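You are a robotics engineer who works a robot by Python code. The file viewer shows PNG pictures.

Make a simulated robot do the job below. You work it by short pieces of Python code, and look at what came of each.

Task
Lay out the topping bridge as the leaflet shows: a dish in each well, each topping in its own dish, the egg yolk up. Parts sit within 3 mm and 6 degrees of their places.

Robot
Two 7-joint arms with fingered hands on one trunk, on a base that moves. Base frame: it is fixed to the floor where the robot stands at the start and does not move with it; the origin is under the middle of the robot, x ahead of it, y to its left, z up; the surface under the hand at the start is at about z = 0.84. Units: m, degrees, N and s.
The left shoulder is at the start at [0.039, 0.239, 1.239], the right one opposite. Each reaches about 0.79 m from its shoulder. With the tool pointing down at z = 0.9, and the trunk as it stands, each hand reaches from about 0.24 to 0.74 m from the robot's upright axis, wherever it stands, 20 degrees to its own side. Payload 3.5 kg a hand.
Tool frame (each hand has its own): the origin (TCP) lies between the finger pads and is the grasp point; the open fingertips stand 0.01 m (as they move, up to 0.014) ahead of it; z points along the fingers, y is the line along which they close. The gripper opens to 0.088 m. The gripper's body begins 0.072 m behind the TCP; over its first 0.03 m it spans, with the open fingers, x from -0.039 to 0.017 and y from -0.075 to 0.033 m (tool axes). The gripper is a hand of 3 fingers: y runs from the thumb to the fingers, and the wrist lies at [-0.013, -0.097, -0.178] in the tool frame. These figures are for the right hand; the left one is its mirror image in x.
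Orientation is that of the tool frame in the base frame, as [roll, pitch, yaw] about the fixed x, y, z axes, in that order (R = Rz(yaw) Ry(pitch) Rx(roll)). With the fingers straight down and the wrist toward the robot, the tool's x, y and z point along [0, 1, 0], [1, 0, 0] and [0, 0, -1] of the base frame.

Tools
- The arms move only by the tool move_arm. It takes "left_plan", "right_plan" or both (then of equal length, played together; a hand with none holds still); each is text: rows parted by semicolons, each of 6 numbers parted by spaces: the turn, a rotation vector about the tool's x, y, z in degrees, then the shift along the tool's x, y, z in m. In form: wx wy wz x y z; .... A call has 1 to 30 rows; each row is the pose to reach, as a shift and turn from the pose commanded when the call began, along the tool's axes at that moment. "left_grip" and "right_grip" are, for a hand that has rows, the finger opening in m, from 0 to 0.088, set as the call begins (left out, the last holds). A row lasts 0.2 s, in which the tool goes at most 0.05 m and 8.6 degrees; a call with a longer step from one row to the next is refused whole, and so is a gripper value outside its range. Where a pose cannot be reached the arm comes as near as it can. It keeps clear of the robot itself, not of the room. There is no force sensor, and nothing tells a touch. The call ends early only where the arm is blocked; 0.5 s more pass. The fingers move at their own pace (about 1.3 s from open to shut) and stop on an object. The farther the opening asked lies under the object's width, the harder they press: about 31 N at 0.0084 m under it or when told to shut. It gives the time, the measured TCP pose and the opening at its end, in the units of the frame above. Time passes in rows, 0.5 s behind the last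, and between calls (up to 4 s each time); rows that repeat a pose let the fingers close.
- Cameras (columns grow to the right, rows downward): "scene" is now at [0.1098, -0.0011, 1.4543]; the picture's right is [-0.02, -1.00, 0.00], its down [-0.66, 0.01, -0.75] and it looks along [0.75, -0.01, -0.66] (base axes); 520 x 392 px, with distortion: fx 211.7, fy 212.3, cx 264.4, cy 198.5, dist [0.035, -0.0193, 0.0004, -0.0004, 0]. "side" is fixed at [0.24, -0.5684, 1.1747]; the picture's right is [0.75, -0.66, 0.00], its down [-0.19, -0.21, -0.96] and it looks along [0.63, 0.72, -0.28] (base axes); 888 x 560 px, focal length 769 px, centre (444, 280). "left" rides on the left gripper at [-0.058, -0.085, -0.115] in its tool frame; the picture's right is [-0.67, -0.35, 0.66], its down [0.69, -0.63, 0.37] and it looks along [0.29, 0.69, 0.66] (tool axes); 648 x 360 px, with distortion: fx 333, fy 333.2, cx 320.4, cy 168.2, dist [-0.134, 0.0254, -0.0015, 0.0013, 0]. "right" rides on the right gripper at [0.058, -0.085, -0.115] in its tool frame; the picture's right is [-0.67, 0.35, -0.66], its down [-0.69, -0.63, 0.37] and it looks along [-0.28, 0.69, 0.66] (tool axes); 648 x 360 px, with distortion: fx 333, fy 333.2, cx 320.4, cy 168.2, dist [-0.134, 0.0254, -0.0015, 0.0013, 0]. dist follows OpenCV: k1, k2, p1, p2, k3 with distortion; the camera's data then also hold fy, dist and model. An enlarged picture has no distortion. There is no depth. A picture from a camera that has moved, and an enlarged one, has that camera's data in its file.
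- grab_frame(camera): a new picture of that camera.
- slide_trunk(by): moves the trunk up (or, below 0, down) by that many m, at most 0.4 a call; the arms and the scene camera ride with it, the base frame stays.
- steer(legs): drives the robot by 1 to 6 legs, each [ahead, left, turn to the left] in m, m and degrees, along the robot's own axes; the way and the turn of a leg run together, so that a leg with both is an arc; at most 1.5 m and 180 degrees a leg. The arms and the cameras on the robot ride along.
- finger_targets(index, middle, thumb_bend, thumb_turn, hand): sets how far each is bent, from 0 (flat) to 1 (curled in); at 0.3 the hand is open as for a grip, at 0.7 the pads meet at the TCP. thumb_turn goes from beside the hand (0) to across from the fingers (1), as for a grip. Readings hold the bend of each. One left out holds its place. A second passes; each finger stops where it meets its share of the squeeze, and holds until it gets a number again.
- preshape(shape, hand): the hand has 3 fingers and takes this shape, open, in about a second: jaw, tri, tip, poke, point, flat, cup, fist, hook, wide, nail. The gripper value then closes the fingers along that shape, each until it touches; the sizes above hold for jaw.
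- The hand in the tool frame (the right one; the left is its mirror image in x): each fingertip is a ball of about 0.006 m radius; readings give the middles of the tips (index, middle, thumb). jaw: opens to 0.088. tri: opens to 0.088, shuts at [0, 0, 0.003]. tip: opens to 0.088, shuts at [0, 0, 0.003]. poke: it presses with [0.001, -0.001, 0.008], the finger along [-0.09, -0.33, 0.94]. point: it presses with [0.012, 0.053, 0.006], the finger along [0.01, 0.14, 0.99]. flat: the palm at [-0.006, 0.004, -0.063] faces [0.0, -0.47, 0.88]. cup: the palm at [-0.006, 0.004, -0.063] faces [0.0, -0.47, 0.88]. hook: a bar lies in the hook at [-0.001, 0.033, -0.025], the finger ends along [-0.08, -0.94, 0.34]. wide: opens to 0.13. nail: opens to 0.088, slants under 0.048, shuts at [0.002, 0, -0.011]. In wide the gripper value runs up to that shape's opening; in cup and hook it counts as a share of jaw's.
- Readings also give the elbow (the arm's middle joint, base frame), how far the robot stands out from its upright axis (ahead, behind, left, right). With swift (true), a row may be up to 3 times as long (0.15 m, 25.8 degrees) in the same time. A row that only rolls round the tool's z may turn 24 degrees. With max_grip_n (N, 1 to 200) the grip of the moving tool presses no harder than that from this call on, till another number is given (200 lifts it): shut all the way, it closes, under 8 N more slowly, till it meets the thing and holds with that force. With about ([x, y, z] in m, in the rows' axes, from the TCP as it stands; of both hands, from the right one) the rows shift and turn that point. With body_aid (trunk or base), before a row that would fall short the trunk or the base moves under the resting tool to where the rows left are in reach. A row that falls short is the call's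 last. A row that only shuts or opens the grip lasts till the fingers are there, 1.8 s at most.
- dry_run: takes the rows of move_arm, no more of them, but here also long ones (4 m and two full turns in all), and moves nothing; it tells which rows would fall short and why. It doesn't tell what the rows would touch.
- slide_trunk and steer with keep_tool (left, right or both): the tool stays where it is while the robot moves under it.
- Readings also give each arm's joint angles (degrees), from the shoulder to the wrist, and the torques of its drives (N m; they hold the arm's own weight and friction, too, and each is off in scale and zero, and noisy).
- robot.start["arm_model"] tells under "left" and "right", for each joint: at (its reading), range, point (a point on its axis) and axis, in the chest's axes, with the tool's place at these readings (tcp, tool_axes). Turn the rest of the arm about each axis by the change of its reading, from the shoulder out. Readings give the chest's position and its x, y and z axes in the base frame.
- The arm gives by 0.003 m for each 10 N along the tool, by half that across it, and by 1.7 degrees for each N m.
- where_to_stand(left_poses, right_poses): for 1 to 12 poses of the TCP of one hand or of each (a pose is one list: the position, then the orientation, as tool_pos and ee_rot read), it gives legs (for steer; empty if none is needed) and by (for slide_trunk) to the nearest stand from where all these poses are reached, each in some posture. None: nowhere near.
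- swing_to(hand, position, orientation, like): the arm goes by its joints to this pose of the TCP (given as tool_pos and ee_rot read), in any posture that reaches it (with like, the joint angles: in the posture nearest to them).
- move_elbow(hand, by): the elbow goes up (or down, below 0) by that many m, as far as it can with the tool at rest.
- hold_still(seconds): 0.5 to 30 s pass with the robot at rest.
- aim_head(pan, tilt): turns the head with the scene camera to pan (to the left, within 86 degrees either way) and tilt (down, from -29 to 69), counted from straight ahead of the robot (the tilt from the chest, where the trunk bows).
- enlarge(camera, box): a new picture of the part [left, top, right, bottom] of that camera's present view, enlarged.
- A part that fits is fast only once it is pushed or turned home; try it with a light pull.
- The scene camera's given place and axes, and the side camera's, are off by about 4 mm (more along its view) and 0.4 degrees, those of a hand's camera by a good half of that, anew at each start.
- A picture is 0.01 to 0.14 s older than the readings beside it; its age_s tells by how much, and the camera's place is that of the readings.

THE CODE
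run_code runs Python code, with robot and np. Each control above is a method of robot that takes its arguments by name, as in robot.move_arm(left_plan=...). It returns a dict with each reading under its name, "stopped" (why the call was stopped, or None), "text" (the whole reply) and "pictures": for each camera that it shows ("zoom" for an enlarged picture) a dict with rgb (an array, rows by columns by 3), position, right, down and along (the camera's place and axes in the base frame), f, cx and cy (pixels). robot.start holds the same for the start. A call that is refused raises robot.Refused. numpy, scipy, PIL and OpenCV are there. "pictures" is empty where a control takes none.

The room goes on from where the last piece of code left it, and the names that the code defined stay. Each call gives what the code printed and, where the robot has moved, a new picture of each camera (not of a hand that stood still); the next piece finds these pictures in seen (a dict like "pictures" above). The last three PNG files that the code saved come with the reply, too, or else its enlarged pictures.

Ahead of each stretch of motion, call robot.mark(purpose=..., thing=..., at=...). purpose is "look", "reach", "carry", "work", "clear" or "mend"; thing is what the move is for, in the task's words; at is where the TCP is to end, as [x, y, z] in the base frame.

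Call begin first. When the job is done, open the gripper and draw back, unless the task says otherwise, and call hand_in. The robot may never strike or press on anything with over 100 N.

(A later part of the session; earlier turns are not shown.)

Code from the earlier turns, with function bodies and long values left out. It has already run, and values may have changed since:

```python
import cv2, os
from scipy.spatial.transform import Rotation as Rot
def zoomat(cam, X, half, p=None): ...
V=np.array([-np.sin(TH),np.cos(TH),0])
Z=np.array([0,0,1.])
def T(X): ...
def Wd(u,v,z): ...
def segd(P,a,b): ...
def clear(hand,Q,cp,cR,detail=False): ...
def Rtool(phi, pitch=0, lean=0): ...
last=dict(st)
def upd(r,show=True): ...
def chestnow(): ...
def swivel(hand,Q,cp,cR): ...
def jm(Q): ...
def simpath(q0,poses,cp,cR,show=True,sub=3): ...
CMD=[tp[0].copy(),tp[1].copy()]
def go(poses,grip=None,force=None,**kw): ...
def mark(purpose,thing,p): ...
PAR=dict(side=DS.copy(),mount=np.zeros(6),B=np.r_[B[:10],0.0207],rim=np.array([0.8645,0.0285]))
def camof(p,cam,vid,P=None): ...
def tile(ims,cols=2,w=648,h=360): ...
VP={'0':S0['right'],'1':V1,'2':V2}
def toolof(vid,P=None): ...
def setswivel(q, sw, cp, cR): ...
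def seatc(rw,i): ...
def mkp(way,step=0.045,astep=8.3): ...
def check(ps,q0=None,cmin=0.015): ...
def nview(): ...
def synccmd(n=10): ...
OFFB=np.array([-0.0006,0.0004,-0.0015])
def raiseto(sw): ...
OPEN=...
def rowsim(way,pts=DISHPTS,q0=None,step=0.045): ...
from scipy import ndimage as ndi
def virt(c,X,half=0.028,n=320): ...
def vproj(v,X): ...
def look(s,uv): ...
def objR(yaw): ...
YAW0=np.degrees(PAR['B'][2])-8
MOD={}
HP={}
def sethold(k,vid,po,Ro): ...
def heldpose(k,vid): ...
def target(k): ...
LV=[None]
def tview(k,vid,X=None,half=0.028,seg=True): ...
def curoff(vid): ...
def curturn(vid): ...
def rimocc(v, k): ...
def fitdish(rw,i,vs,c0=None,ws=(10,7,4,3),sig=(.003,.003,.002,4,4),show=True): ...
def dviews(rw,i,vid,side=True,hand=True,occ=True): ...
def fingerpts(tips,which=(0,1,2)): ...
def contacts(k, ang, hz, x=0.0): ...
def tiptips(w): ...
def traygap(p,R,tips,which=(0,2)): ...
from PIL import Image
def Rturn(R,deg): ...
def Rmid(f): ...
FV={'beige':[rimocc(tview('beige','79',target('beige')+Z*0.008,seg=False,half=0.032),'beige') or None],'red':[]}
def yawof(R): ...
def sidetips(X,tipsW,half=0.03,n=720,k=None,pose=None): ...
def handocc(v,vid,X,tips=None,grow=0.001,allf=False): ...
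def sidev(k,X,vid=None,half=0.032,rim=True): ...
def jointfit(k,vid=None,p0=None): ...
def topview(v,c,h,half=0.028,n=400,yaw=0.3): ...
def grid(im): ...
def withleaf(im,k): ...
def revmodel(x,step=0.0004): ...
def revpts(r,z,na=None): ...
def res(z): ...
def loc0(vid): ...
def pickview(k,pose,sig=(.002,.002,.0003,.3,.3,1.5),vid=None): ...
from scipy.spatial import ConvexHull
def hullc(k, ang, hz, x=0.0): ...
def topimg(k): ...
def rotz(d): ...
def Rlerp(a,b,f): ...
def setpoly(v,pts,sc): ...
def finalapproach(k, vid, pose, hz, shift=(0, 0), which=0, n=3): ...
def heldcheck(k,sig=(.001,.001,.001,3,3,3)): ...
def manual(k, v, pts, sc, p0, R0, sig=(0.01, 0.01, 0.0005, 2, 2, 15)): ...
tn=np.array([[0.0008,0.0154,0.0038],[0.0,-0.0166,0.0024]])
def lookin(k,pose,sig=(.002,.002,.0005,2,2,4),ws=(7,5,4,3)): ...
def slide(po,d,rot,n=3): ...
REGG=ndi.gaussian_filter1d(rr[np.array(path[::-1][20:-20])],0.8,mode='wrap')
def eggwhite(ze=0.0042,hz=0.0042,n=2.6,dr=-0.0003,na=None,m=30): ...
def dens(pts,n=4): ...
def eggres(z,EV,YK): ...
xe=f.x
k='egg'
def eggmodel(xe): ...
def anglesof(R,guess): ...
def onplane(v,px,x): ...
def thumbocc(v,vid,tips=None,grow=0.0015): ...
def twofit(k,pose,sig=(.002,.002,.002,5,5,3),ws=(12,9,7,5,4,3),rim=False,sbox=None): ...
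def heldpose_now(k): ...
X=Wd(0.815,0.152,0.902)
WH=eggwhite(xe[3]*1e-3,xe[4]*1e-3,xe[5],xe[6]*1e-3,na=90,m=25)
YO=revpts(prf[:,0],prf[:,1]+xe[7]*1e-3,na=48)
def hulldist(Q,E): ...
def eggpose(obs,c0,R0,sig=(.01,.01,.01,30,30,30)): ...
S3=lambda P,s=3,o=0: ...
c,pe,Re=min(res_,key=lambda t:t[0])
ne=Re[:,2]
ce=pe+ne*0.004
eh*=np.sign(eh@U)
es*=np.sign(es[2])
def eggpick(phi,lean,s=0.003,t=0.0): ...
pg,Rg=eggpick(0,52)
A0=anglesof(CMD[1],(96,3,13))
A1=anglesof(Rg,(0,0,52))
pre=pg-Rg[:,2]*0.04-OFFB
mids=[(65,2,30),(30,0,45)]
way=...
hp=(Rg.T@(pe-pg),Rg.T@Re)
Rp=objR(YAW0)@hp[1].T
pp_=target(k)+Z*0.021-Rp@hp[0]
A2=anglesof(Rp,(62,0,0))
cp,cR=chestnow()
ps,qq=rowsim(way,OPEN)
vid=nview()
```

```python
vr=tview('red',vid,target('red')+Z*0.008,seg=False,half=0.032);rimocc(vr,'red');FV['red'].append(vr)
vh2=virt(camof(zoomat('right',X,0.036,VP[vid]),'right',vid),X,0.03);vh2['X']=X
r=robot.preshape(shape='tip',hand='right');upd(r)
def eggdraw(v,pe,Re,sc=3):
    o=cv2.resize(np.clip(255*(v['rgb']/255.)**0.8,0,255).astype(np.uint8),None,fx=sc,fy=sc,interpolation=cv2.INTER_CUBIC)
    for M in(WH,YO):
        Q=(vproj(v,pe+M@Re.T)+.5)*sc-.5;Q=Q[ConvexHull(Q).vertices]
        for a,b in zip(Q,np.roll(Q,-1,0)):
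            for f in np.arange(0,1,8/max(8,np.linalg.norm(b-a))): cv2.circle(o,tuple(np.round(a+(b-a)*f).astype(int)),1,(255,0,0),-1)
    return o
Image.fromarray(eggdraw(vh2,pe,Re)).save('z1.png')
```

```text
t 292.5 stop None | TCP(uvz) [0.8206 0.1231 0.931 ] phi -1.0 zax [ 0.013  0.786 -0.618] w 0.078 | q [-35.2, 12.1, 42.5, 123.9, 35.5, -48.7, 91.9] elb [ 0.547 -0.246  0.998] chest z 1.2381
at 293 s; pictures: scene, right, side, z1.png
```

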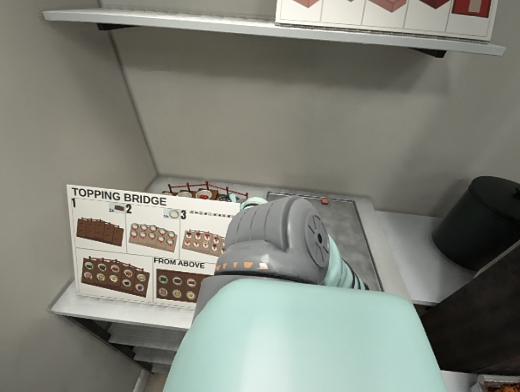

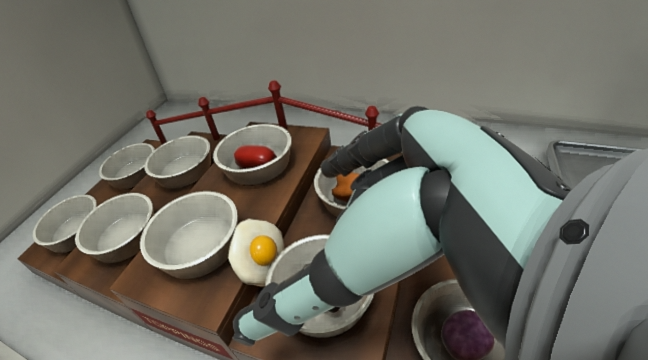

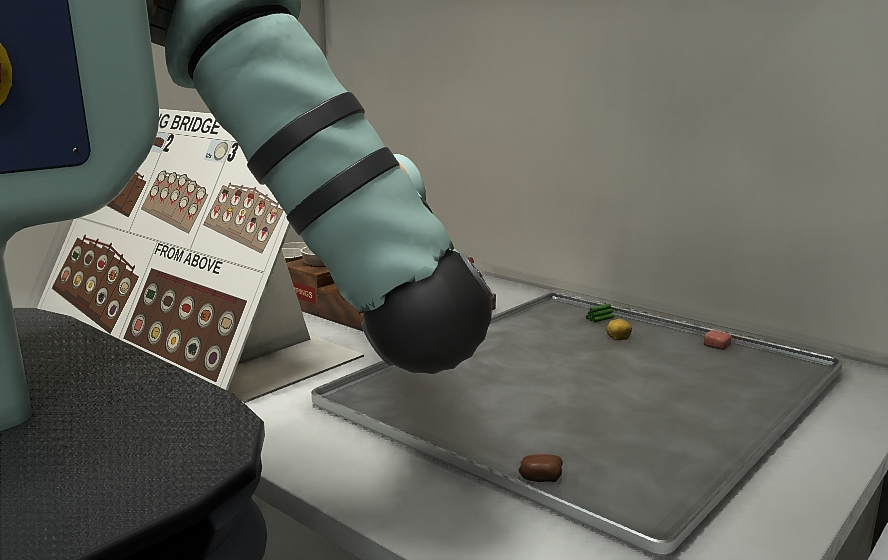

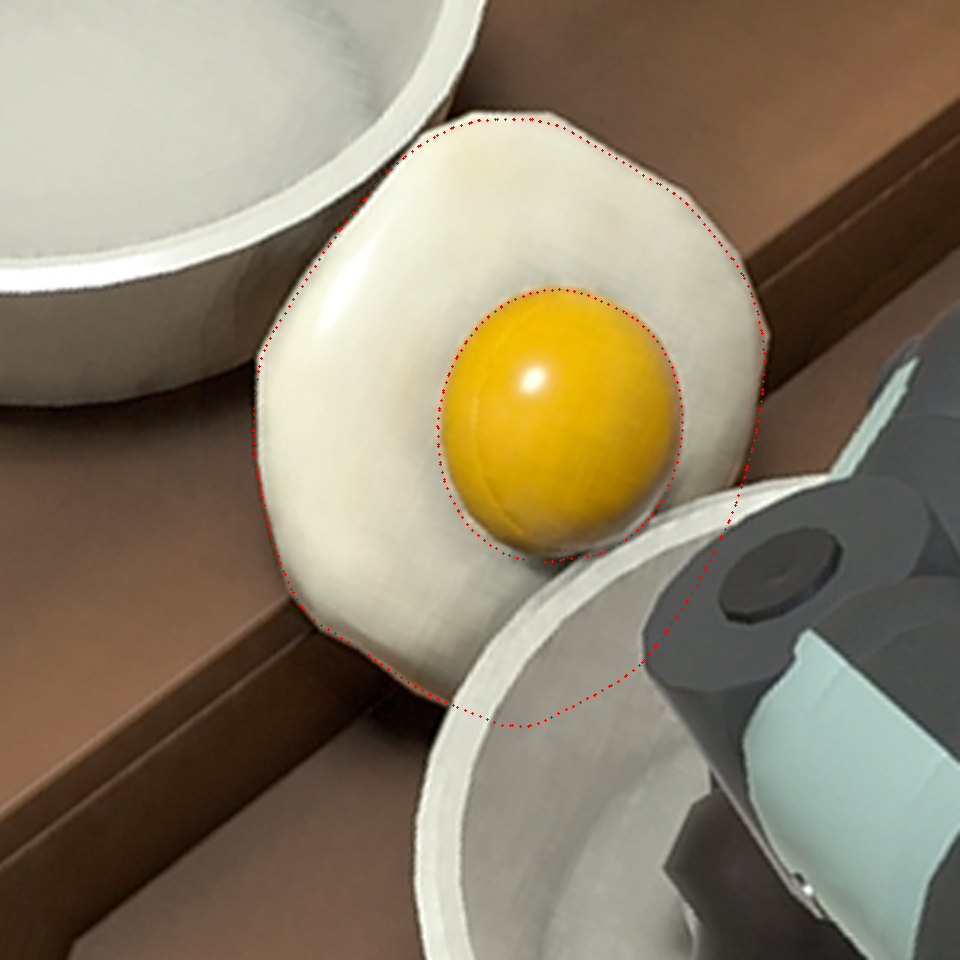

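```python
def scene_sd(X):
    # signed distance (m) of points to the two dishes (as solid cups) and the steps
    out={};b=PAR['B']
    for nm,(rw,i) in dict(F2=('F',2),F3=('F',3)).items():
        c=seatc(rw,i);r=np.linalg.norm(X[:,:2]-c[:2],axis=1);z=X[:,2]-c[2];P=np.c_[r,z]
        out[nm]=np.minimum(segd(P,(0.0276,-0.0013),(0.0232,-0.018))-0.0014,segd(P,(0.0,-0.0185),(0.0232,-0.0185))-0.0015).min()
    u=np.array([np.cos(b[2]),np.sin(b[2]),0]);s=(X-np.array([b[0],b[1],0]))@np.cross(Z,u);top=b[3]+b[6]+2*b[7]
    q=np.c_[2*b[4]-s,X[:,2]-top];out['step']=(np.linalg.norm(np.maximum(q,0),axis=1)+np.minimum(q.max(1),0)).min()
    return {a:round(float(x)*1e3,1) for a,x in out.items()}
EM=MOD['egg'][::3];print('now',scene_sd(pe+EM@Re.T))
hx=Re.T@eh;ang=np.degrees(np.arctan2(hx[1],hx[0]));print(ang)
for s in(0,2,3,4):
    print(s,[hullc('egg',ang,0.004,s/1e3),hullc('egg',ang+180,0.004,-s/1e3)],[hullc('egg',ang-8,0.004,s/1e3),hullc('egg',ang+172,0.004,-s/1e3)],[hullc('egg',ang+8,0.004,s/1e3),hullc('egg',ang+188,0.004,-s/1e3)])
def handpts(w):
    t=tiptips(w);F=fingerpts(np.array(t),(0,2)).reshape(-1,3);a=np.radians(np.arange(0,360,20))
    K=[np.array([x,y+0.0065*np.cos(b),z+0.0065*np.sin(b)]) for x in(-0.0165,-0.009,-0.0015) for y,z in((0.010,-0.0235),(0.018,-0.026),(0.028,-0.029)) for b in a]
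    return F,np.array(K)
for s in(0.002,0.003,0.004):
    p_,R_=eggpick(0,52,s=s);F,K=handpts(0.046);print(s,scene_sd(p_+F@R_.T),scene_sd(p_+K@R_.T))
def eggat(c,th,R_=Re):
    Rr_=Rot.from_rotvec(eh*np.radians(th-54.3)).as_matrix()@R_;return c-Rr_[:,2]*0.004,Rr_
for dv,dz,th in((0,0,54.3),(-0.0007,0.0015,58),(-0.0005,0.004,62),(0.001,0.008,64),(0.003,0.013,64),(0.005,0.018,62),(0.009,0.026,56)):
    a,b=eggat(ce+V*dv+Z*dz,th);print(dv,dz,th,T(b[:,2]).round(2),scene_sd(a+EM@b.T))
```

```text
now {'F2': -0.4, 'F3': -0.5, 'step': -0.2}
61.6394277879424
0 [(25.7, 0.0, 5.0), (25.0, 0.0, -2.0)] [(25.9, 0.0, 0.0), (24.8, 0.0, -1.0)] [(25.3, 0.0, 8.0), (25.0, 0.0, 3.0)]
2 [(25.4, 0.0, 11.0), (24.8, 0.0, -6.0)] [(25.8, 0.0, 7.0), (24.7, 0.0, -6.0)] [(24.9, 0.0, 9.0), (24.9, 0.0, -4.0)]
3 [(25.2, 0.0, 13.0), (24.6, 0.0, -7.0)] [(25.6, 0.0, 10.0), (24.5, 0.0, -7.0)] [(24.7, 0.0, 8.0), (24.8, 0.0, -8.0)]
4 [(24.9, 0.0, 16.0), (24.5, 0.0, -10.0)] [(25.4, 0.0, 13.0), (24.4, 0.0, -7.0)] [(24.6, 0.0, 10.0), (24.6, 0.0, -11.0)]
0.002 {'F2': 13.3, 'F3': 10.1, 'step': -1.0} {'F2': 28.4, 'F3': 5.4, 'step': 24.5}
0.003 {'F2': 12.7, 'F3': 11.0, 'step': -0.2} {'F2': 27.8, 'F3': 6.2, 'step': 24.6}
0.004 {'F2': 12.0, 'F3': 11.9, 'step': 0.6} {'F2': 27.2, 'F3': 6.9, 'step': 24.6}
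0 0 54.3 [-0.01 -0.81  0.58] {'F2': -0.4, 'F3': -0.5, 'step': -0.2}
-0.0007 0.0015 58 [-0.01 -0.85  0.53] {'F2': 1.1, 'F3': -0.6, 'step': 1.0}
-0.0005 0.004 62 [-0.01 -0.88  0.47] {'F2': 2.4, 'F3': 0.0, 'step': 1.8}
0.001 0.008 64 [-0.01 -0.9   0.44] {'F2': 2.6, 'F3': 0.9, 'step': 2.2}
0.003 0.013 64 [-0.01 -0.9   0.44] {'F2': 2.7, 'F3': 3.0, 'step': 3.3}
0.005 0.018 62 [-0.01 -0.88  0.47] {'F2': 3.1, 'F3': 7.0, 'step': 6.2}
0.009 0.026 56 [-0.01 -0.83  0.56] {'F2': 4.3, 'F3': 15.5, 'step': 13.9}
at 293 s; pictures: none, as the robot has not moved
```

```python
vid=nview();loc0(vid);off=curoff(vid)*0.6+OFFB*0.4
pg,Rg=eggpick(0,52,s=0.0034);Rc=curturn(vid).T@Rg;p1=pg-off-Rg[:,2]*0.003
ps=mkp([tuple(CMD),(p1-Rg[:,2]*0.012,Rc),(p1,Rc)],step=0.014);mark('mend','egg',pg-off);assert check(ps,cmin=0.012)
go(ps,grip=0.046,force=2)
vid=nview();loc0(vid);p,R=toolof(vid);tips=np.array(last['right_fingertips'])[[0,2]]
EB=np.c_[eh,es,ne];print('tips (h,s,t)',((p+tips@R.T-ce)@EB*1e3).round(1))
vh3=virt(camof(zoomat('right',X,0.045,VP[vid]),'right',vid),ce,0.036);vh3['X']=ce;o=eggdraw(vh3,pe,Re)
for t in p+tips@R.T:
    q=(vproj(vh3,t[None])[0]+.5)*3;cv2.circle(o,(int(q[0]),int(q[1])),int(3*0.006*vh3['f']/np.linalg.norm(t-vh3['position'])),(0,255,255),1)
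Image.fromarray(o).save('z1.png')
```

```text
view 123 [-0.1  0.5  2.  -2.4 -0.3 -1.1] n 905 med 0.23 inl 0.98 | true-cmd uvz [-1.   1.2 -0.6] [ 0.04 -0.14  0.17] {'sB0': [0.6, -0.3], 'sB1': [-0.9, 0.4], 'sB2': [0.6, -1.0], 'sB3': [0.1, 0.0], 'sF0': [-0.8, -0.3], 'sF1': [0.3, -0.2], 'sF2': [0.4, -0.5], 'sF3': [-0.8, -1.1], 'sF4': [-0.5, -0.5]}
4 rows; pred q [-29.  11.  40. 119.  30. -47.  90.] sw -49 jm 22 {'leaf': 0.018, 'table': 0.057} every row is in reach
t 293.9 stop None | TCP(uvz) [0.8228 0.1527 0.909 ] phi -1.0 zax [ 0.017  0.789 -0.614] w 0.0447 | q [-30.6, 13.2, 38.7, 118.9, 28.1, -46.4, 94.6] elb [ 0.551 -0.223  0.987] chest z 1.2377
EXTRA {"right joints allow a turn about the tool's z of": [80.0, -310.0]}
   err mm [0.7 1.5 1.3] deg [-0.23 -0.04 -0.09] swivel -46 leaf 0.020 tips [[-0.0002, 0.0277, 0.0031], [-0.0069, -0.0032, -0.0405], [0.0008, -0.0288, 0.0031]]
view 124 [-1.  -0.4  0.8 -1.6  0.5 -3.2] n 811 med 0.23 inl 0.97 | true-cmd uvz [-0.3  2.7 -0.5] [-0.16 -0.05  0.05] {'sB0': [0.6, -0.3], 'sB1': [-0.9, 0.4], 'sB2': [0.5, -1.1], 'sF0': [-0.7, -0.2], 'sF1': [0.4, -0.2], 'sF2': [0.4, -0.5], 'sF3': [-0.9, -1.0]}
tips (h,s,t) [[ 28.5   4.8   1.8]
 [-28.    5.7   1.5]]
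at 294 s; pictures: scene, right, side, z1.png
```

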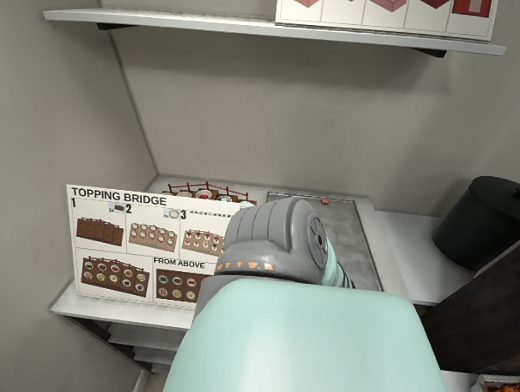

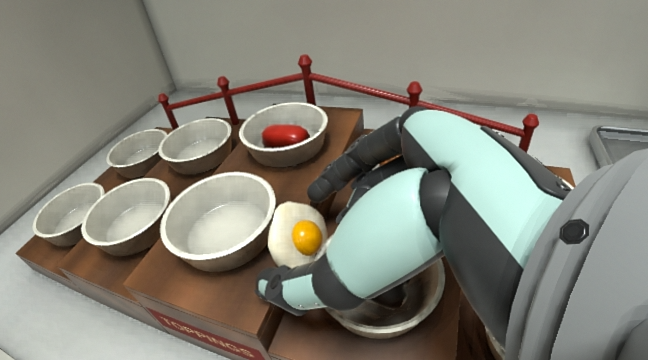

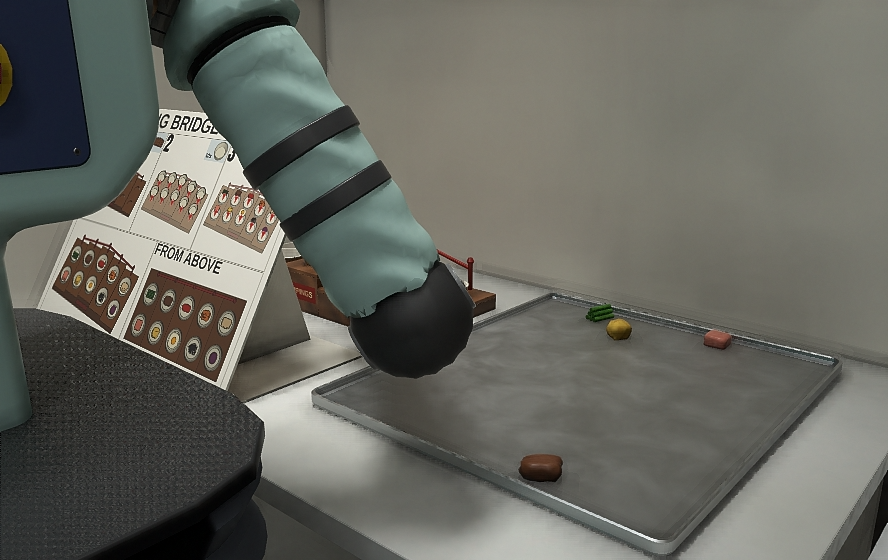

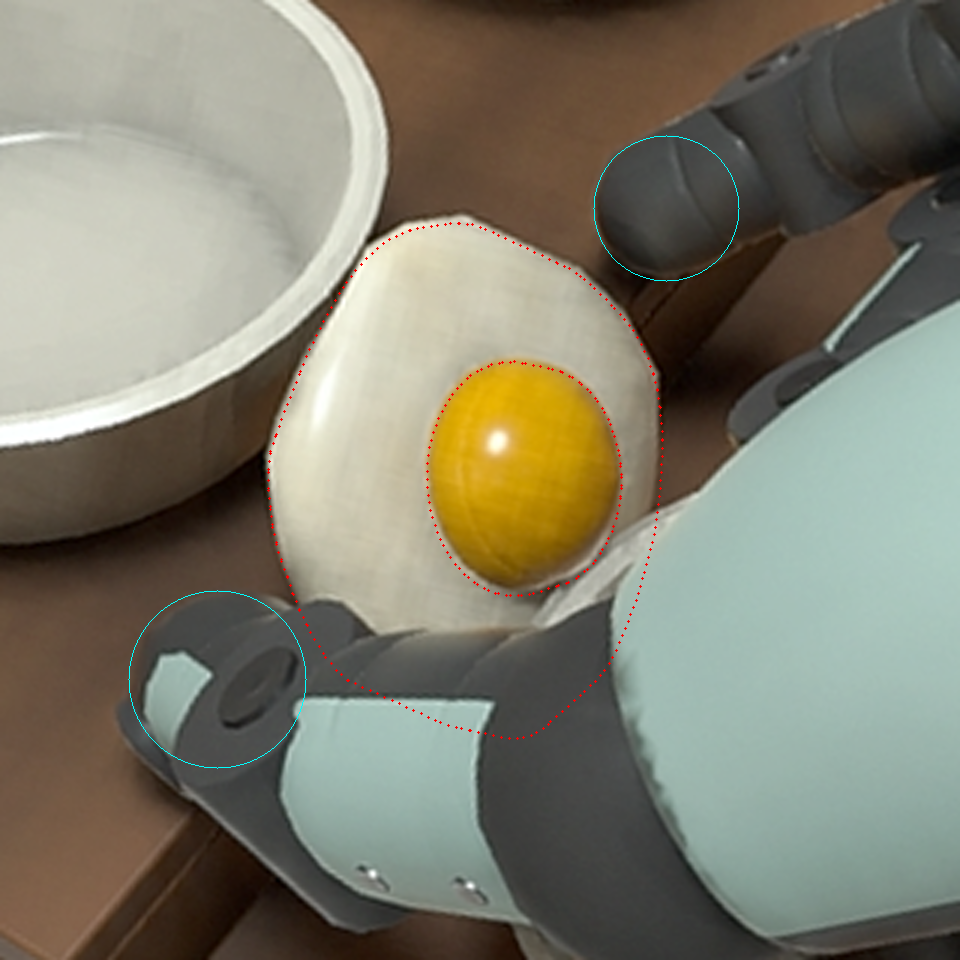

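```python
p1=CMD[0]-es*0.0016-ne*0.0020;go([(p1,CMD[1])]);go([tuple(CMD)],grip=0.0,force=2)
def eggview(pose,sig=(.0015,.0015,.0015,3,3,3),ws=(7,5,4,3),rim=None,locate_=True):
    vid=nview();loc0(vid);p,R=toolof(vid);tips=np.array(last['right_fingertips'])[[0,2]]
    if pose is None: pose=heldpose('egg',vid)
    c=pose[0]+pose[1][:,2]*0.004
    v=virt(camof(zoomat('right',c,0.036,VP[vid]),'right',vid),c,0.03);v['X']=c;thumbocc(v,vid);n=320;u=v['u'].astype(np.uint8)
    Y=p+R@np.array([-0.003,-0.025,-0.06]);cv2.circle(u,tuple(np.round(vproj(v,Y)).astype(int)),int(0.019/((Y-v['position'])@v['along'])*v['f']),1,-1);v['u']=u>0
    # outlines of white and yolk by colour
    rgb=cv2.GaussianBlur(v['rgb'],(0,0),0.8).astype(np.float32);sat=(rgb[...,0]-rgb[...,2])/(rgb.sum(2)+20);gr=(rgb[...,1]-rgb[...,2])/(rgb.sum(2)+20)
    m=(gr>0.17);lb,nn=ndi.label(m);q=np.round(vproj(v,pose[0]+pose[1][:,2]*0.012)).astype(int);m=ndi.binary_fill_holes(lb==np.argmax(np.bincount(lb[q[1]-25:q[1]+25,q[0]-25:q[0]+25].ravel())[1:])+1)
    cs=max(cv2.findContours(m.astype(np.uint8),cv2.RETR_EXTERNAL,cv2.CHAIN_APPROX_NONE)[0],key=cv2.contourArea)[:,0].astype(float)[::6];cs=cs[~ndi.binary_dilation(v['u'],iterations=3)[cs[:,1].astype(int),cs[:,0].astype(int)]];cs+=0.5*(cs-cs.mean(0))/np.linalg.norm(cs-cs.mean(0),axis=1)[:,None]
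    f=np.log(rgb+12);l=f.mean(2,keepdims=True);ft=np.concatenate([l,(f-l)*3],2);po,Ro=pose
    cst,(po,Ro)=eggpose([(v,[],cs)],po,Ro,sig=(sig[0],sig[1],sig[2],.5,.5,.5))
    for w in ws:
        Q=vproj(v,po+WH@Ro.T);Q=Q[ConvexHull(Q).vertices];Q=Q[::2];tg=np.roll(Q,-1,0)-np.roll(Q,1,0);N=np.c_[tg[:,1],-tg[:,0]];N/=np.linalg.norm(N,axis=1)[:,None]
        ok=~ndi.binary_dilation(v['u']|~v['ok'],iterations=3)[Q[:,1].astype(int).clip(0,319),Q[:,0].astype(int).clip(0,319)]
        if rim is not None: ok&=rim(v,Q)
        Q,N=Q[ok],N[ok];t=np.arange(-w-1,w+1.01,0.5);pr=np.stack([look(ft[...,c],Q[:,None,:]+t[None,:,None]*N[:,None,:]) for c in range(4)],-1);gm=np.linalg.norm(pr[:,4:]-pr[:,:-4],axis=2);tt=t[2:-2];b=(gm*np.exp(-0.5*(tt/w)**2)).argmax(1);gd=gm[np.arange(len(b)),b]>0.04
        E=(Q+tt[b][:,None]*N)[gd];cst,(po,Ro)=eggpose([(v,E,cs)],*pose,sig=sig)
    o=eggdraw(v,po,Ro)
    for q in np.r_[E,cs]: cv2.circle(o,tuple(np.round((q+.5)*3).astype(int)),2,(0,160,255),-1)
    for t in p+tips@R.T:
        q=(vproj(v,t[None])[0]+.5)*3;cv2.circle(o,(int(q[0]),int(q[1])),int(3*0.006*v['f']/np.linalg.norm(t-v['position'])),(0,255,255),1)
    Image.fromarray(o).save('z1.png');LV[0]=v
    c=po+Ro[:,2]*0.004;y=R[:,1]-Ro[:,2]*(R[:,1]@Ro[:,2]);y/=np.linalg.norm(y)
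    print('egg centre',T(c).round(4),'normal',T(Ro[:,2]).round(3),'cost %.1f'%cst,'tips (along,across,t)',((p+tips@R.T-c)@np.c_[y,np.cross(Ro[:,2],y),Ro[:,2]]*1e3).round(1).tolist());return vid,(po,Ro)
def notF3(v,Q):
    c=seatc('F',3);a=np.radians(np.arange(0,360,5));H=vproj(v,c+0.030*np.c_[np.cos(a),np.sin(a),0*a]);return hulldist(H,Q)>2
vid,ep=eggview((pe,Re),rim=notF3);sethold(k,vid,*ep)
```

```text
t 294.6 stop None | TCP(uvz) [0.8213 0.1524 0.9077] phi -1.0 zax [ 0.017  0.789 -0.614] w 0.0456 | q [-30.6, 13.0, 38.5, 118.7, 27.9, -46.0, 94.3] elb [ 0.548 -0.223  0.984] chest z 1.2378
EXTRA {"right joints allow a turn about the tool's z of": [80.0, -310.0]}
   err mm [-0.8  0.5  2.5] deg [-0.23 -0.04 -0.09] swivel -46 leaf 0.019 tips [[0.0002, 0.0292, 0.0029], [-0.0072, -0.0025, -0.0383], [0.0015, -0.0295, 0.0027]]
t 295.3 stop None | TCP(uvz) [0.8215 0.1529 0.9079] phi -1.0 zax [ 0.017  0.789 -0.614] w 0.0335 | q [-30.5, 13.0, 38.6, 118.7, 27.9, -46.1, 94.4] elb [ 0.548 -0.223  0.984] chest z 1.2377
EXTRA {"right joints allow a turn about the tool's z of": [80.0, -310.0]}
   err mm [-0.6  1.   2.7] deg [-0.23 -0.04 -0.09] swivel -46 leaf 0.019 tips [[0.0, 0.023, 0.004], [-0.0072, -0.0025, -0.0383], [0.0008, -0.0245, 0.003]]
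view 125 [-0.6  0.4  0.7 -1.8  1.6 -0.6] n 812 med 0.22 inl 0.97 | true-cmd uvz [-1.1  2.1  0.4] [-0.16 -0.07  0.04] {'sB0': [0.6, -0.3], 'sB1': [-0.9, 0.4], 'sB2': [0.5, -1.1], 'sF0': [-0.7, -0.2], 'sF1': [0.4, -0.2], 'sF2': [0.4, -0.5], 'sF3': [-0.9, -1.1]}
egg centre [0.8224 0.1566 0.8977] normal [-0.028 -0.823  0.567] cost 23.8 tips (along,across,t) [[21.7, 4.9, 2.5], [-25.8, 5.7, 4.0]]
in hand: base centre [-4.5  1.4 11. ] a-axis angle -62.1 up [-0.059 -0.012 -0.998]
at 295 s; pictures: scene, right, side, z1.png
```

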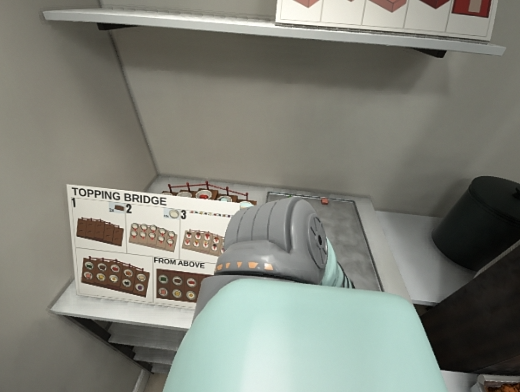

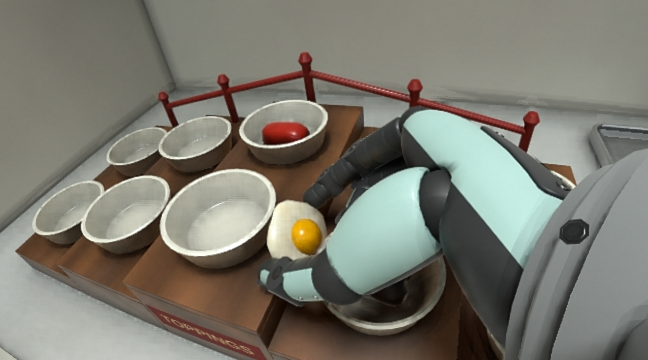

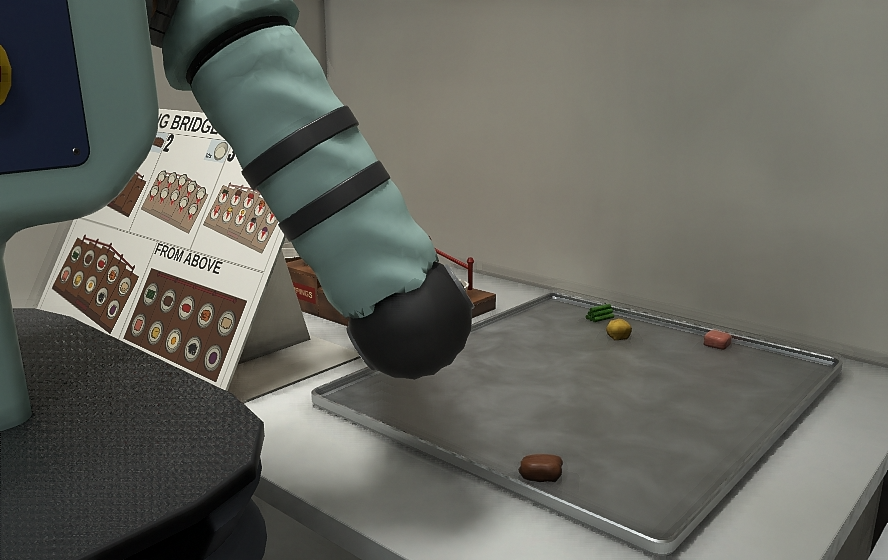

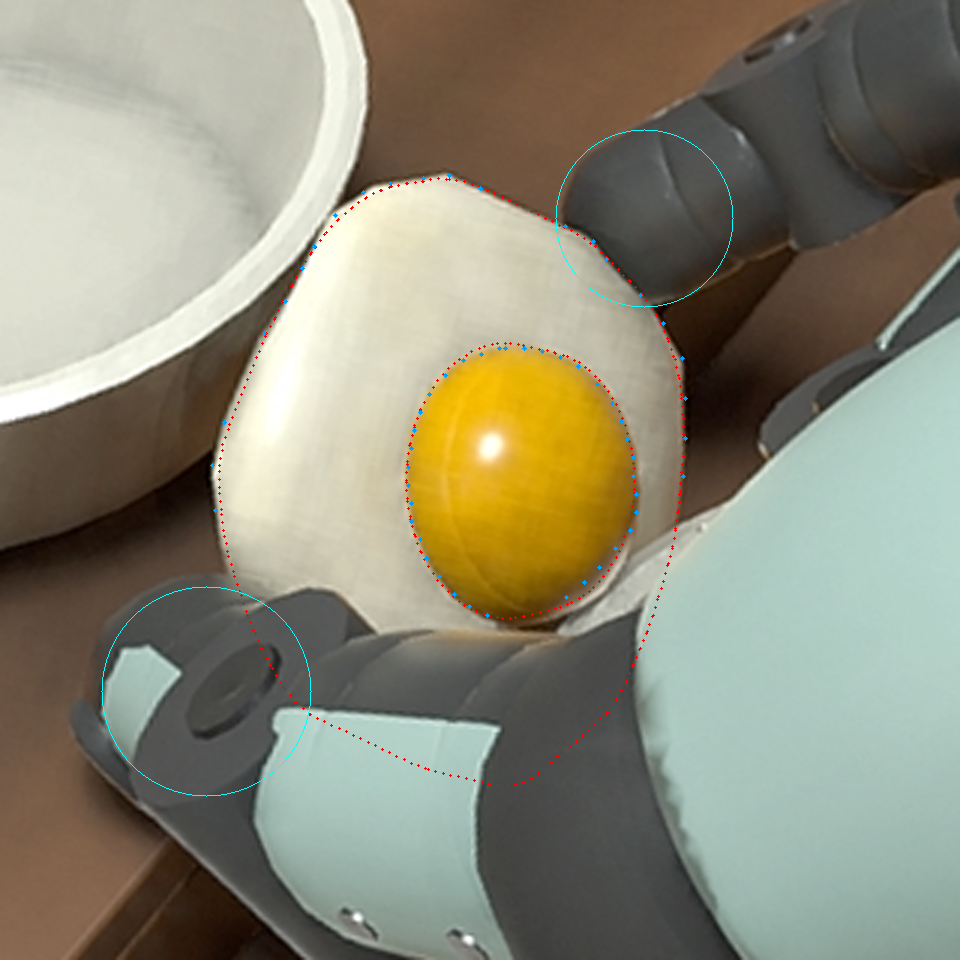

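```python
p,R=toolof(vid);tips=np.array(last['right_fingertips'])[[0,2]];print('tips (h,s,t)',((p+tips@R.T-ce)@EB*1e3).round(1))
prf=np.array([(8.45,0),(7.85,3.0),(6.05,4.75),(3.9,6.3),(2,6.95),(0.1,7.15)])*1e-3;YO=revpts(prf[:,0],prf[:,1]+xe[7]*1e-3,na=48)
WH=eggwhite(xe[3]*1e-3,xe[4]*1e-3,xe[5],-0.00015,na=90,m=25)
vid,ep=eggview((pe,Re),sig=(.0005,.0005,.0005,2,2,2),rim=notF3)
sethold(k,vid,pe,Re)
# extraction path
offn=curoff(vid);tn=curturn(vid)
def toolfor(po,Ro): 
    Rt=Ro@HP['egg'][1].T;return po-Rt@HP['egg'][0]-offn,tn.T@Rt
ext=[toolfor(*eggat(ce+V*dv+Z*dz,th)) for dv,dz,th in((-0.0004,0.0022,58),(0.0001,0.0055,62),(0.0015,0.0095,64),(0.0032,0.0145,64),(0.0055,0.020,61))]
print(check(ext,cmin=0.01),[T(e[0]-CMD[0]).round(4).tolist() for e in ext])
```

```text
tips (h,s,t) [[ 23.    3.8  -0.1]
 [-24.5   4.5   0.7]]
Traceback (most recent call last):
  File "code269", line 4, in <module>
    WH=eggwhite(xe[3]*1e-3,xe[4]*1e-3,xe[5],-0.00015,na=90,m=25)
  File "code244", line 14, in eggwhite
    t=th if na is None else np.linspace(0,2*np.pi,na,endpoint=False);R_=np.interp(t,th,REGG,period=2*np.pi)+dr
                                                                        ~~~~~~~~~^^^^^^^^^^^^^^^^^^^^^^^^^^
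ValueError: Data points must be 1-D sequences
at 295 s; pictures: none, as the robot has not moved
```

```python
THE=np.radians(np.arange(0,360,3))
def eggwhite(ze=0.0042,hz=0.0042,n=2.6,dr=-0.0003,na=None,m=30):
    t=THE if na is None else np.linspace(0,2*np.pi,na,endpoint=False);R_=np.interp(t,THE,REGG,period=2*np.pi)+dr
    ph=np.linspace(-np.pi/2,np.pi/2,m);f=np.abs(np.cos(ph))**(2/n);z=np.maximum(ze+hz*np.sign(ph)*np.abs(np.sin(ph))**(2/n),0)
    return np.stack([f[:,None]*R_*np.cos(t),f[:,None]*R_*np.sin(t),z[:,None]+0*t],-1).reshape(-1,3)
WH=eggwhite(xe[3]*1e-3,xe[4]*1e-3,xe[5],-0.00015,na=90,m=25)
vid,ep=eggview((pe,Re),sig=(.0005,.0005,.0005,2,2,2),rim=notF3)
sethold(k,vid,pe,Re)
offn=curoff(vid)*0.5+Wd(-0.0005,0.0022,-0.0005)*0.5;tn=curturn(vid);print(T(curoff(vid))*1e3)
def toolfor(po,Ro): 
    Rt=Ro@HP['egg'][1].T;return po-Rt@HP['egg'][0]-offn,tn.T@Rt
ext=[toolfor(*eggat(ce+V*dv+Z*dz,a_)) for dv,dz,a_ in((-0.0004,0.0022,58),(0.0001,0.0055,62),(0.0015,0.0095,64),(0.0032,0.0145,64),(0.0055,0.020,61))]
print(check(ext,cmin=0.01),[T(e[0]-CMD[0]).round(4).tolist() for e in ext])
```

```text
view 126 [-0.6  0.4  0.7 -1.8  1.7 -0.6] n 813 med 0.22 inl 0.97 | true-cmd uvz [-1.1  2.2  0.4] [-0.16 -0.07  0.04] {'sB0': [0.6, -0.3], 'sB1': [-0.9, 0.4], 'sB2': [0.5, -1.1], 'sF0': [-0.7, -0.2], 'sF1': [0.3, -0.2], 'sF2': [0.4, -0.5], 'sF3': [-0.9, -1.1]}
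egg centre [0.8211 0.1558 0.8993] normal [-0.014 -0.816  0.578] cost 17.9 tips (along,across,t) [[23.0, 4.0, 1.2], [-24.5, 4.9, 2.1]]
in hand: base centre [-3.6 -0.   7.9] a-axis angle -61.8 up [-0.04   0.003 -0.999]
[-1.13790273  2.15055369  0.42784148]
5 rows; pred q [-31.  12.  39. 119.  29. -40.  94.] sw -46 jm 25 {'leaf': 0.019, 'table': 0.056} every row is in reach
True [[-0.0003, -0.0008, 0.0026], [-0.0003, -0.0006, 0.0058], [-0.0003, 0.0006, 0.0098], [-0.0003, 0.0023, 0.0148], [-0.0003, 0.0049, 0.0203]]
at 295 s; pictures: scene, side, z1.png
```

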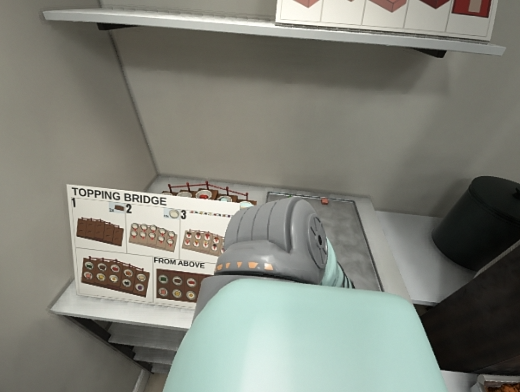

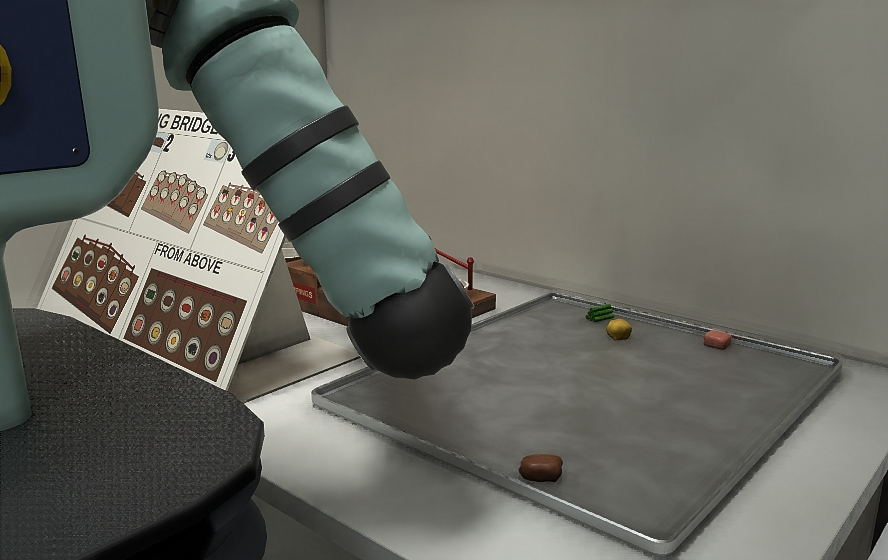

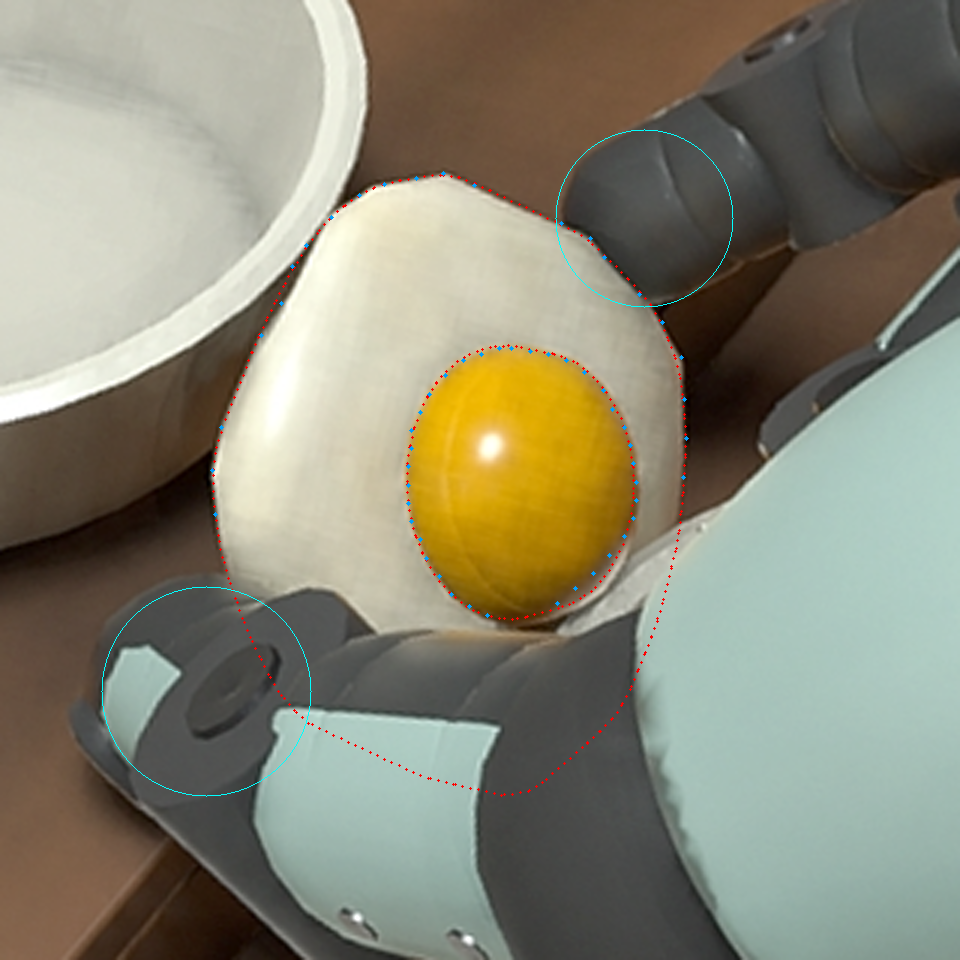

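```python
p,R=toolof(vid);EBIAS=R.T@(pe-ep[0]);HP0=HP[k]
mark('mend','egg',ext[-1][0]);go(ext)
def egghold(sig=(.001,.001,.001,6,6,6),rim=None):
    vid=nview();loc0(vid);p,R=toolof(vid);po,Ro=heldpose('egg',vid)
    vid,(po,Ro)=eggview((po-R@EBIAS,Ro),sig=sig,ws=(10,7,5,4,3),rim=rim);p,R=toolof(vid);sethold('egg',vid,po+R@EBIAS,Ro);return vid,(po+R@EBIAS,Ro)
vid,ep2=egghold()
```

```text
t 296.8 stop None | TCP(uvz) [0.8221 0.1566 0.9259] phi -1.0 zax [ 0.014  0.857 -0.515] w 0.0288 | q [-31.1, 12.0, 39.6, 119.4, 29.3, -39.9, 93.9] elb [ 0.545 -0.225  0.988] chest z 1.2377
EXTRA {"right joints allow a turn about the tool's z of": [70.0, -310.0]}
   err mm [ 0.3 -0.1  0.3] deg [0.01 0.16 0.35] swivel -46 leaf 0.022 tips [[-0.0007, 0.0186, 0.003], [-0.0069, -0.0032, -0.0433], [0.001, -0.0211, 0.0022]]
view 127 [-0.8 -0.2 -0.1 -2.3  0.4 -0.5] n 844 med 0.28 inl 0.98 | true-cmd uvz [-1.1  1.3 -0.6] [0.01 0.05 0.33] {'sB0': [0.6, -0.4], 'sB1': [-1.0, 0.3], 'sB2': [0.5, -1.1], 'sF0': [-0.7, -0.1], 'sF1': [0.4, -0.2], 'sF2': [0.4, -0.4], 'sF3': [-0.6, -1.1]}
view 128 [-0.9 -0.2 -0.2 -2.2  0.3 -0.7] n 831 med 0.25 inl 0.97 | true-cmd uvz [-0.8  1.4 -0.5] [0.03 0.07 0.3 ] {'sB0': [0.5, -0.4], 'sB1': [-1.0, 0.4], 'sB2': [0.5, -1.0], 'sF0': [-0.7, -0.1], 'sF1': [0.4, -0.2], 'sF2': [0.4, -0.4], 'sF3': [-0.6, -1.1]}
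Traceback (most recent call last):
  File "code271", line 7, in <module>
    vid,ep2=egghold()
            ~~~~~~~^^
  File "code271", line 6, in egghold
    vid,(po,Ro)=eggview((po-R@EBIAS,Ro),sig=sig,ws=(10,7,5,4,3),rim=rim);p,R=toolof(vid);sethold('egg',vid,po+R@EBIAS,Ro);return vid,(po+R@EBIAS,Ro)
                ~~~~~~~^^^^^^^^^^^^^^^^^^^^^^^^^^^^^^^^^^^^^^^^^^^^^^^^^
  File "code268", line 11, in eggview
    m=(gr>0.17);lb,nn=ndi.label(m);q=np.round(vproj(v,pose[0]+pose[1][:,2]*0.012)).astype(int);m=ndi.binary_fill_holes(lb==np.argmax(np.bincount(lb[q[1]-25:q[1]+25,q[0]-25:q[0]+25].ravel())[1:])+1)
                                                                                                                           ~~~~~~~~~^^^^^^^^^^^^^^^^^^^^^^^^^^^^^^^^^^^^^^^^^^^^^^^^^^^^^^^^^^^^^^
ValueError: attempt to get argmax of an empty sequence
at 298 s; pictures: scene, right, side, 1702_zoom.png, 1703_zoom.png, 1704_zoom.png
```

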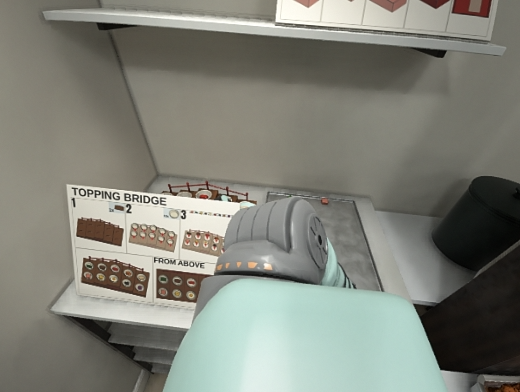

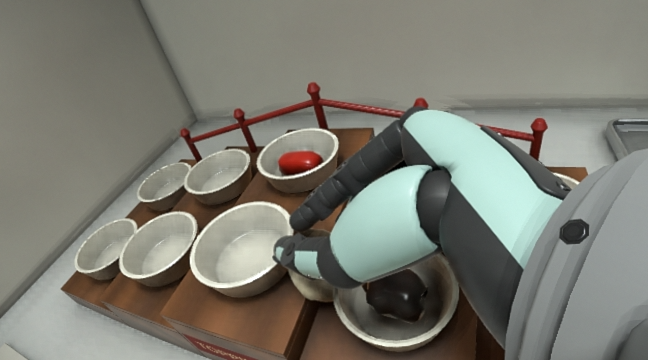

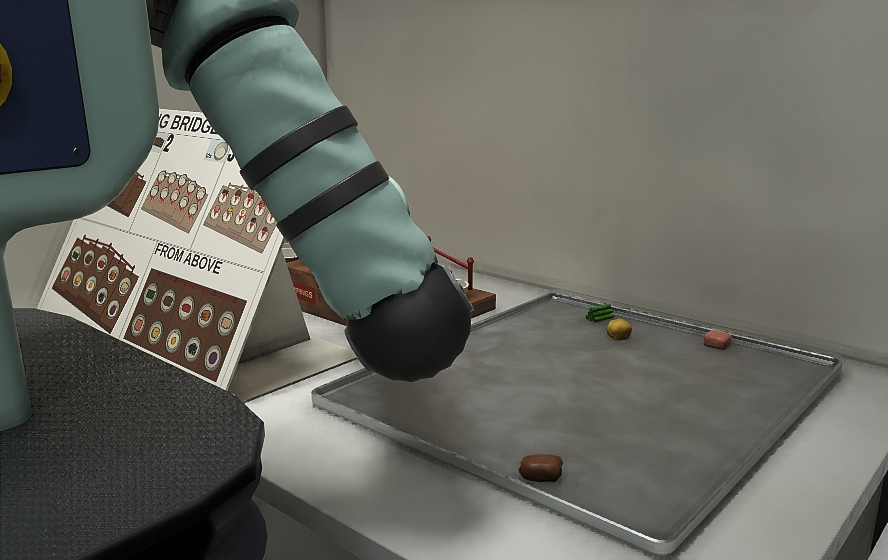

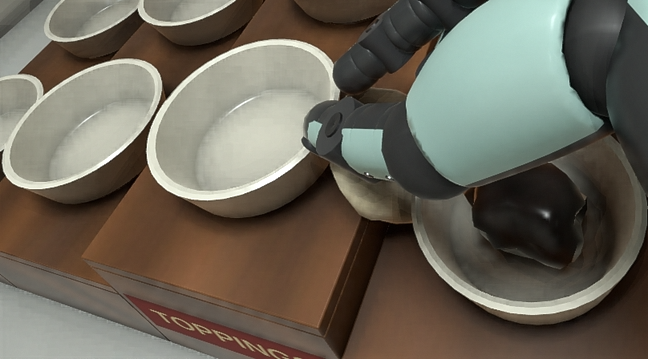

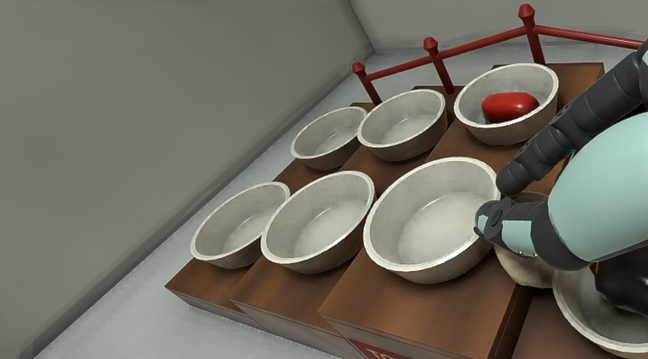

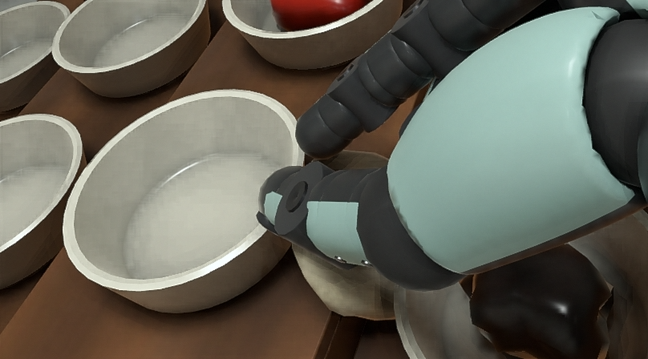

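```python
pgx,Rgx=eggpick(0,54,s=0.003);pre=pgx-Rgx[:,2]*0.038-curoff(vid)
ps=mkp([tuple(CMD),(CMD[0]-V*0.014+Z*0.004,CMD[1]),(pre,Rgx)],step=0.02);assert check(ps,cmin=0.012)
mark('mend','egg',pre);go(ps)
r=robot.preshape(shape='jaw',hand='right');upd(r)
vid=nview();loc0(vid)
vh2=virt(camof(zoomat('right',X,0.036,VP[vid]),'right',vid),X,0.03);vh2['X']=X
o1=eggdraw(vh2,pe,Re)
out=fitdish('F',3,dviews('F',3,vid,side=False));out2=fitdish('F',2,dviews('F',2,vid,side=False))
tile([o1,out[2][0]],2,900,900).save('z1.png')
```

```text
4 rows; pred q [-37.  15.  42. 125.  34. -48.  97.] sw -40 jm 19 {'leaf': 0.013} every row is in reach
t 299.1 stop None | TCP(uvz) [0.8216 0.1258 0.9472] phi -1.1 zax [ 0.016  0.808 -0.589] w 0.0 | q [-36.8, 14.4, 41.9, 125.3, 34.4, -47.6, 96.6] elb [ 0.552 -0.255  1.009] chest z 1.2377
EXTRA {"right joints allow a turn about the tool's z of": [60.0, -310.0]}
   err mm [-0.  -0.3  0.4] deg [-0.17 -0.1   0.05] swivel -40 leaf 0.013 tips [[0.0012, 0.0017, 0.0028], [-0.0064, -0.0032, -0.0416], [0.0001, -0.0065, 0.0014]]
t 299.9 stop None | TCP(uvz) [0.8218 0.1258 0.947 ] phi -1.1 zax [ 0.016  0.808 -0.589] w 0.078 | q [-36.8, 14.4, 41.9, 125.3, 34.4, -47.5, 96.5] elb [ 0.552 -0.255  1.009] chest z 1.2377
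view 129 [-0.2 -0.9 -0.5 -1.6 -1.3 -1.2] n 935 med 0.24 inl 0.98 | true-cmd uvz [-0.6  1.3 -1.1] [-0.16  0.01  0.01] {'sB0': [0.5, -0.4], 'sB1': [-1.0, 0.4], 'sB2': [0.6, -1.0], 'sB3': [0.1, 0.2], 'sF0': [-0.7, -0.2], 'sF1': [0.3, -0.2], 'sF2': [0.4, -0.5], 'sF3': [-0.5, -1.2], 'sF4': [-0.4, -0.4]}
dish F 3 rim centre - seat (uvz mm) [-0.5 -0.7 -0. ] tilt deg [-0.1  0.5] n 24 med 0.07 sd [1.6 1.3 1.8] [3.5 3.6]
dish F 2 rim centre - seat (uvz mm) [ 0.6 -0.2 -0. ] tilt deg [ 0. -0.] n 180 med 0.04 sd [0.2 0.3 0.4] [0.3 0.3]
at 300 s; pictures: scene, right, side, z1.png
```

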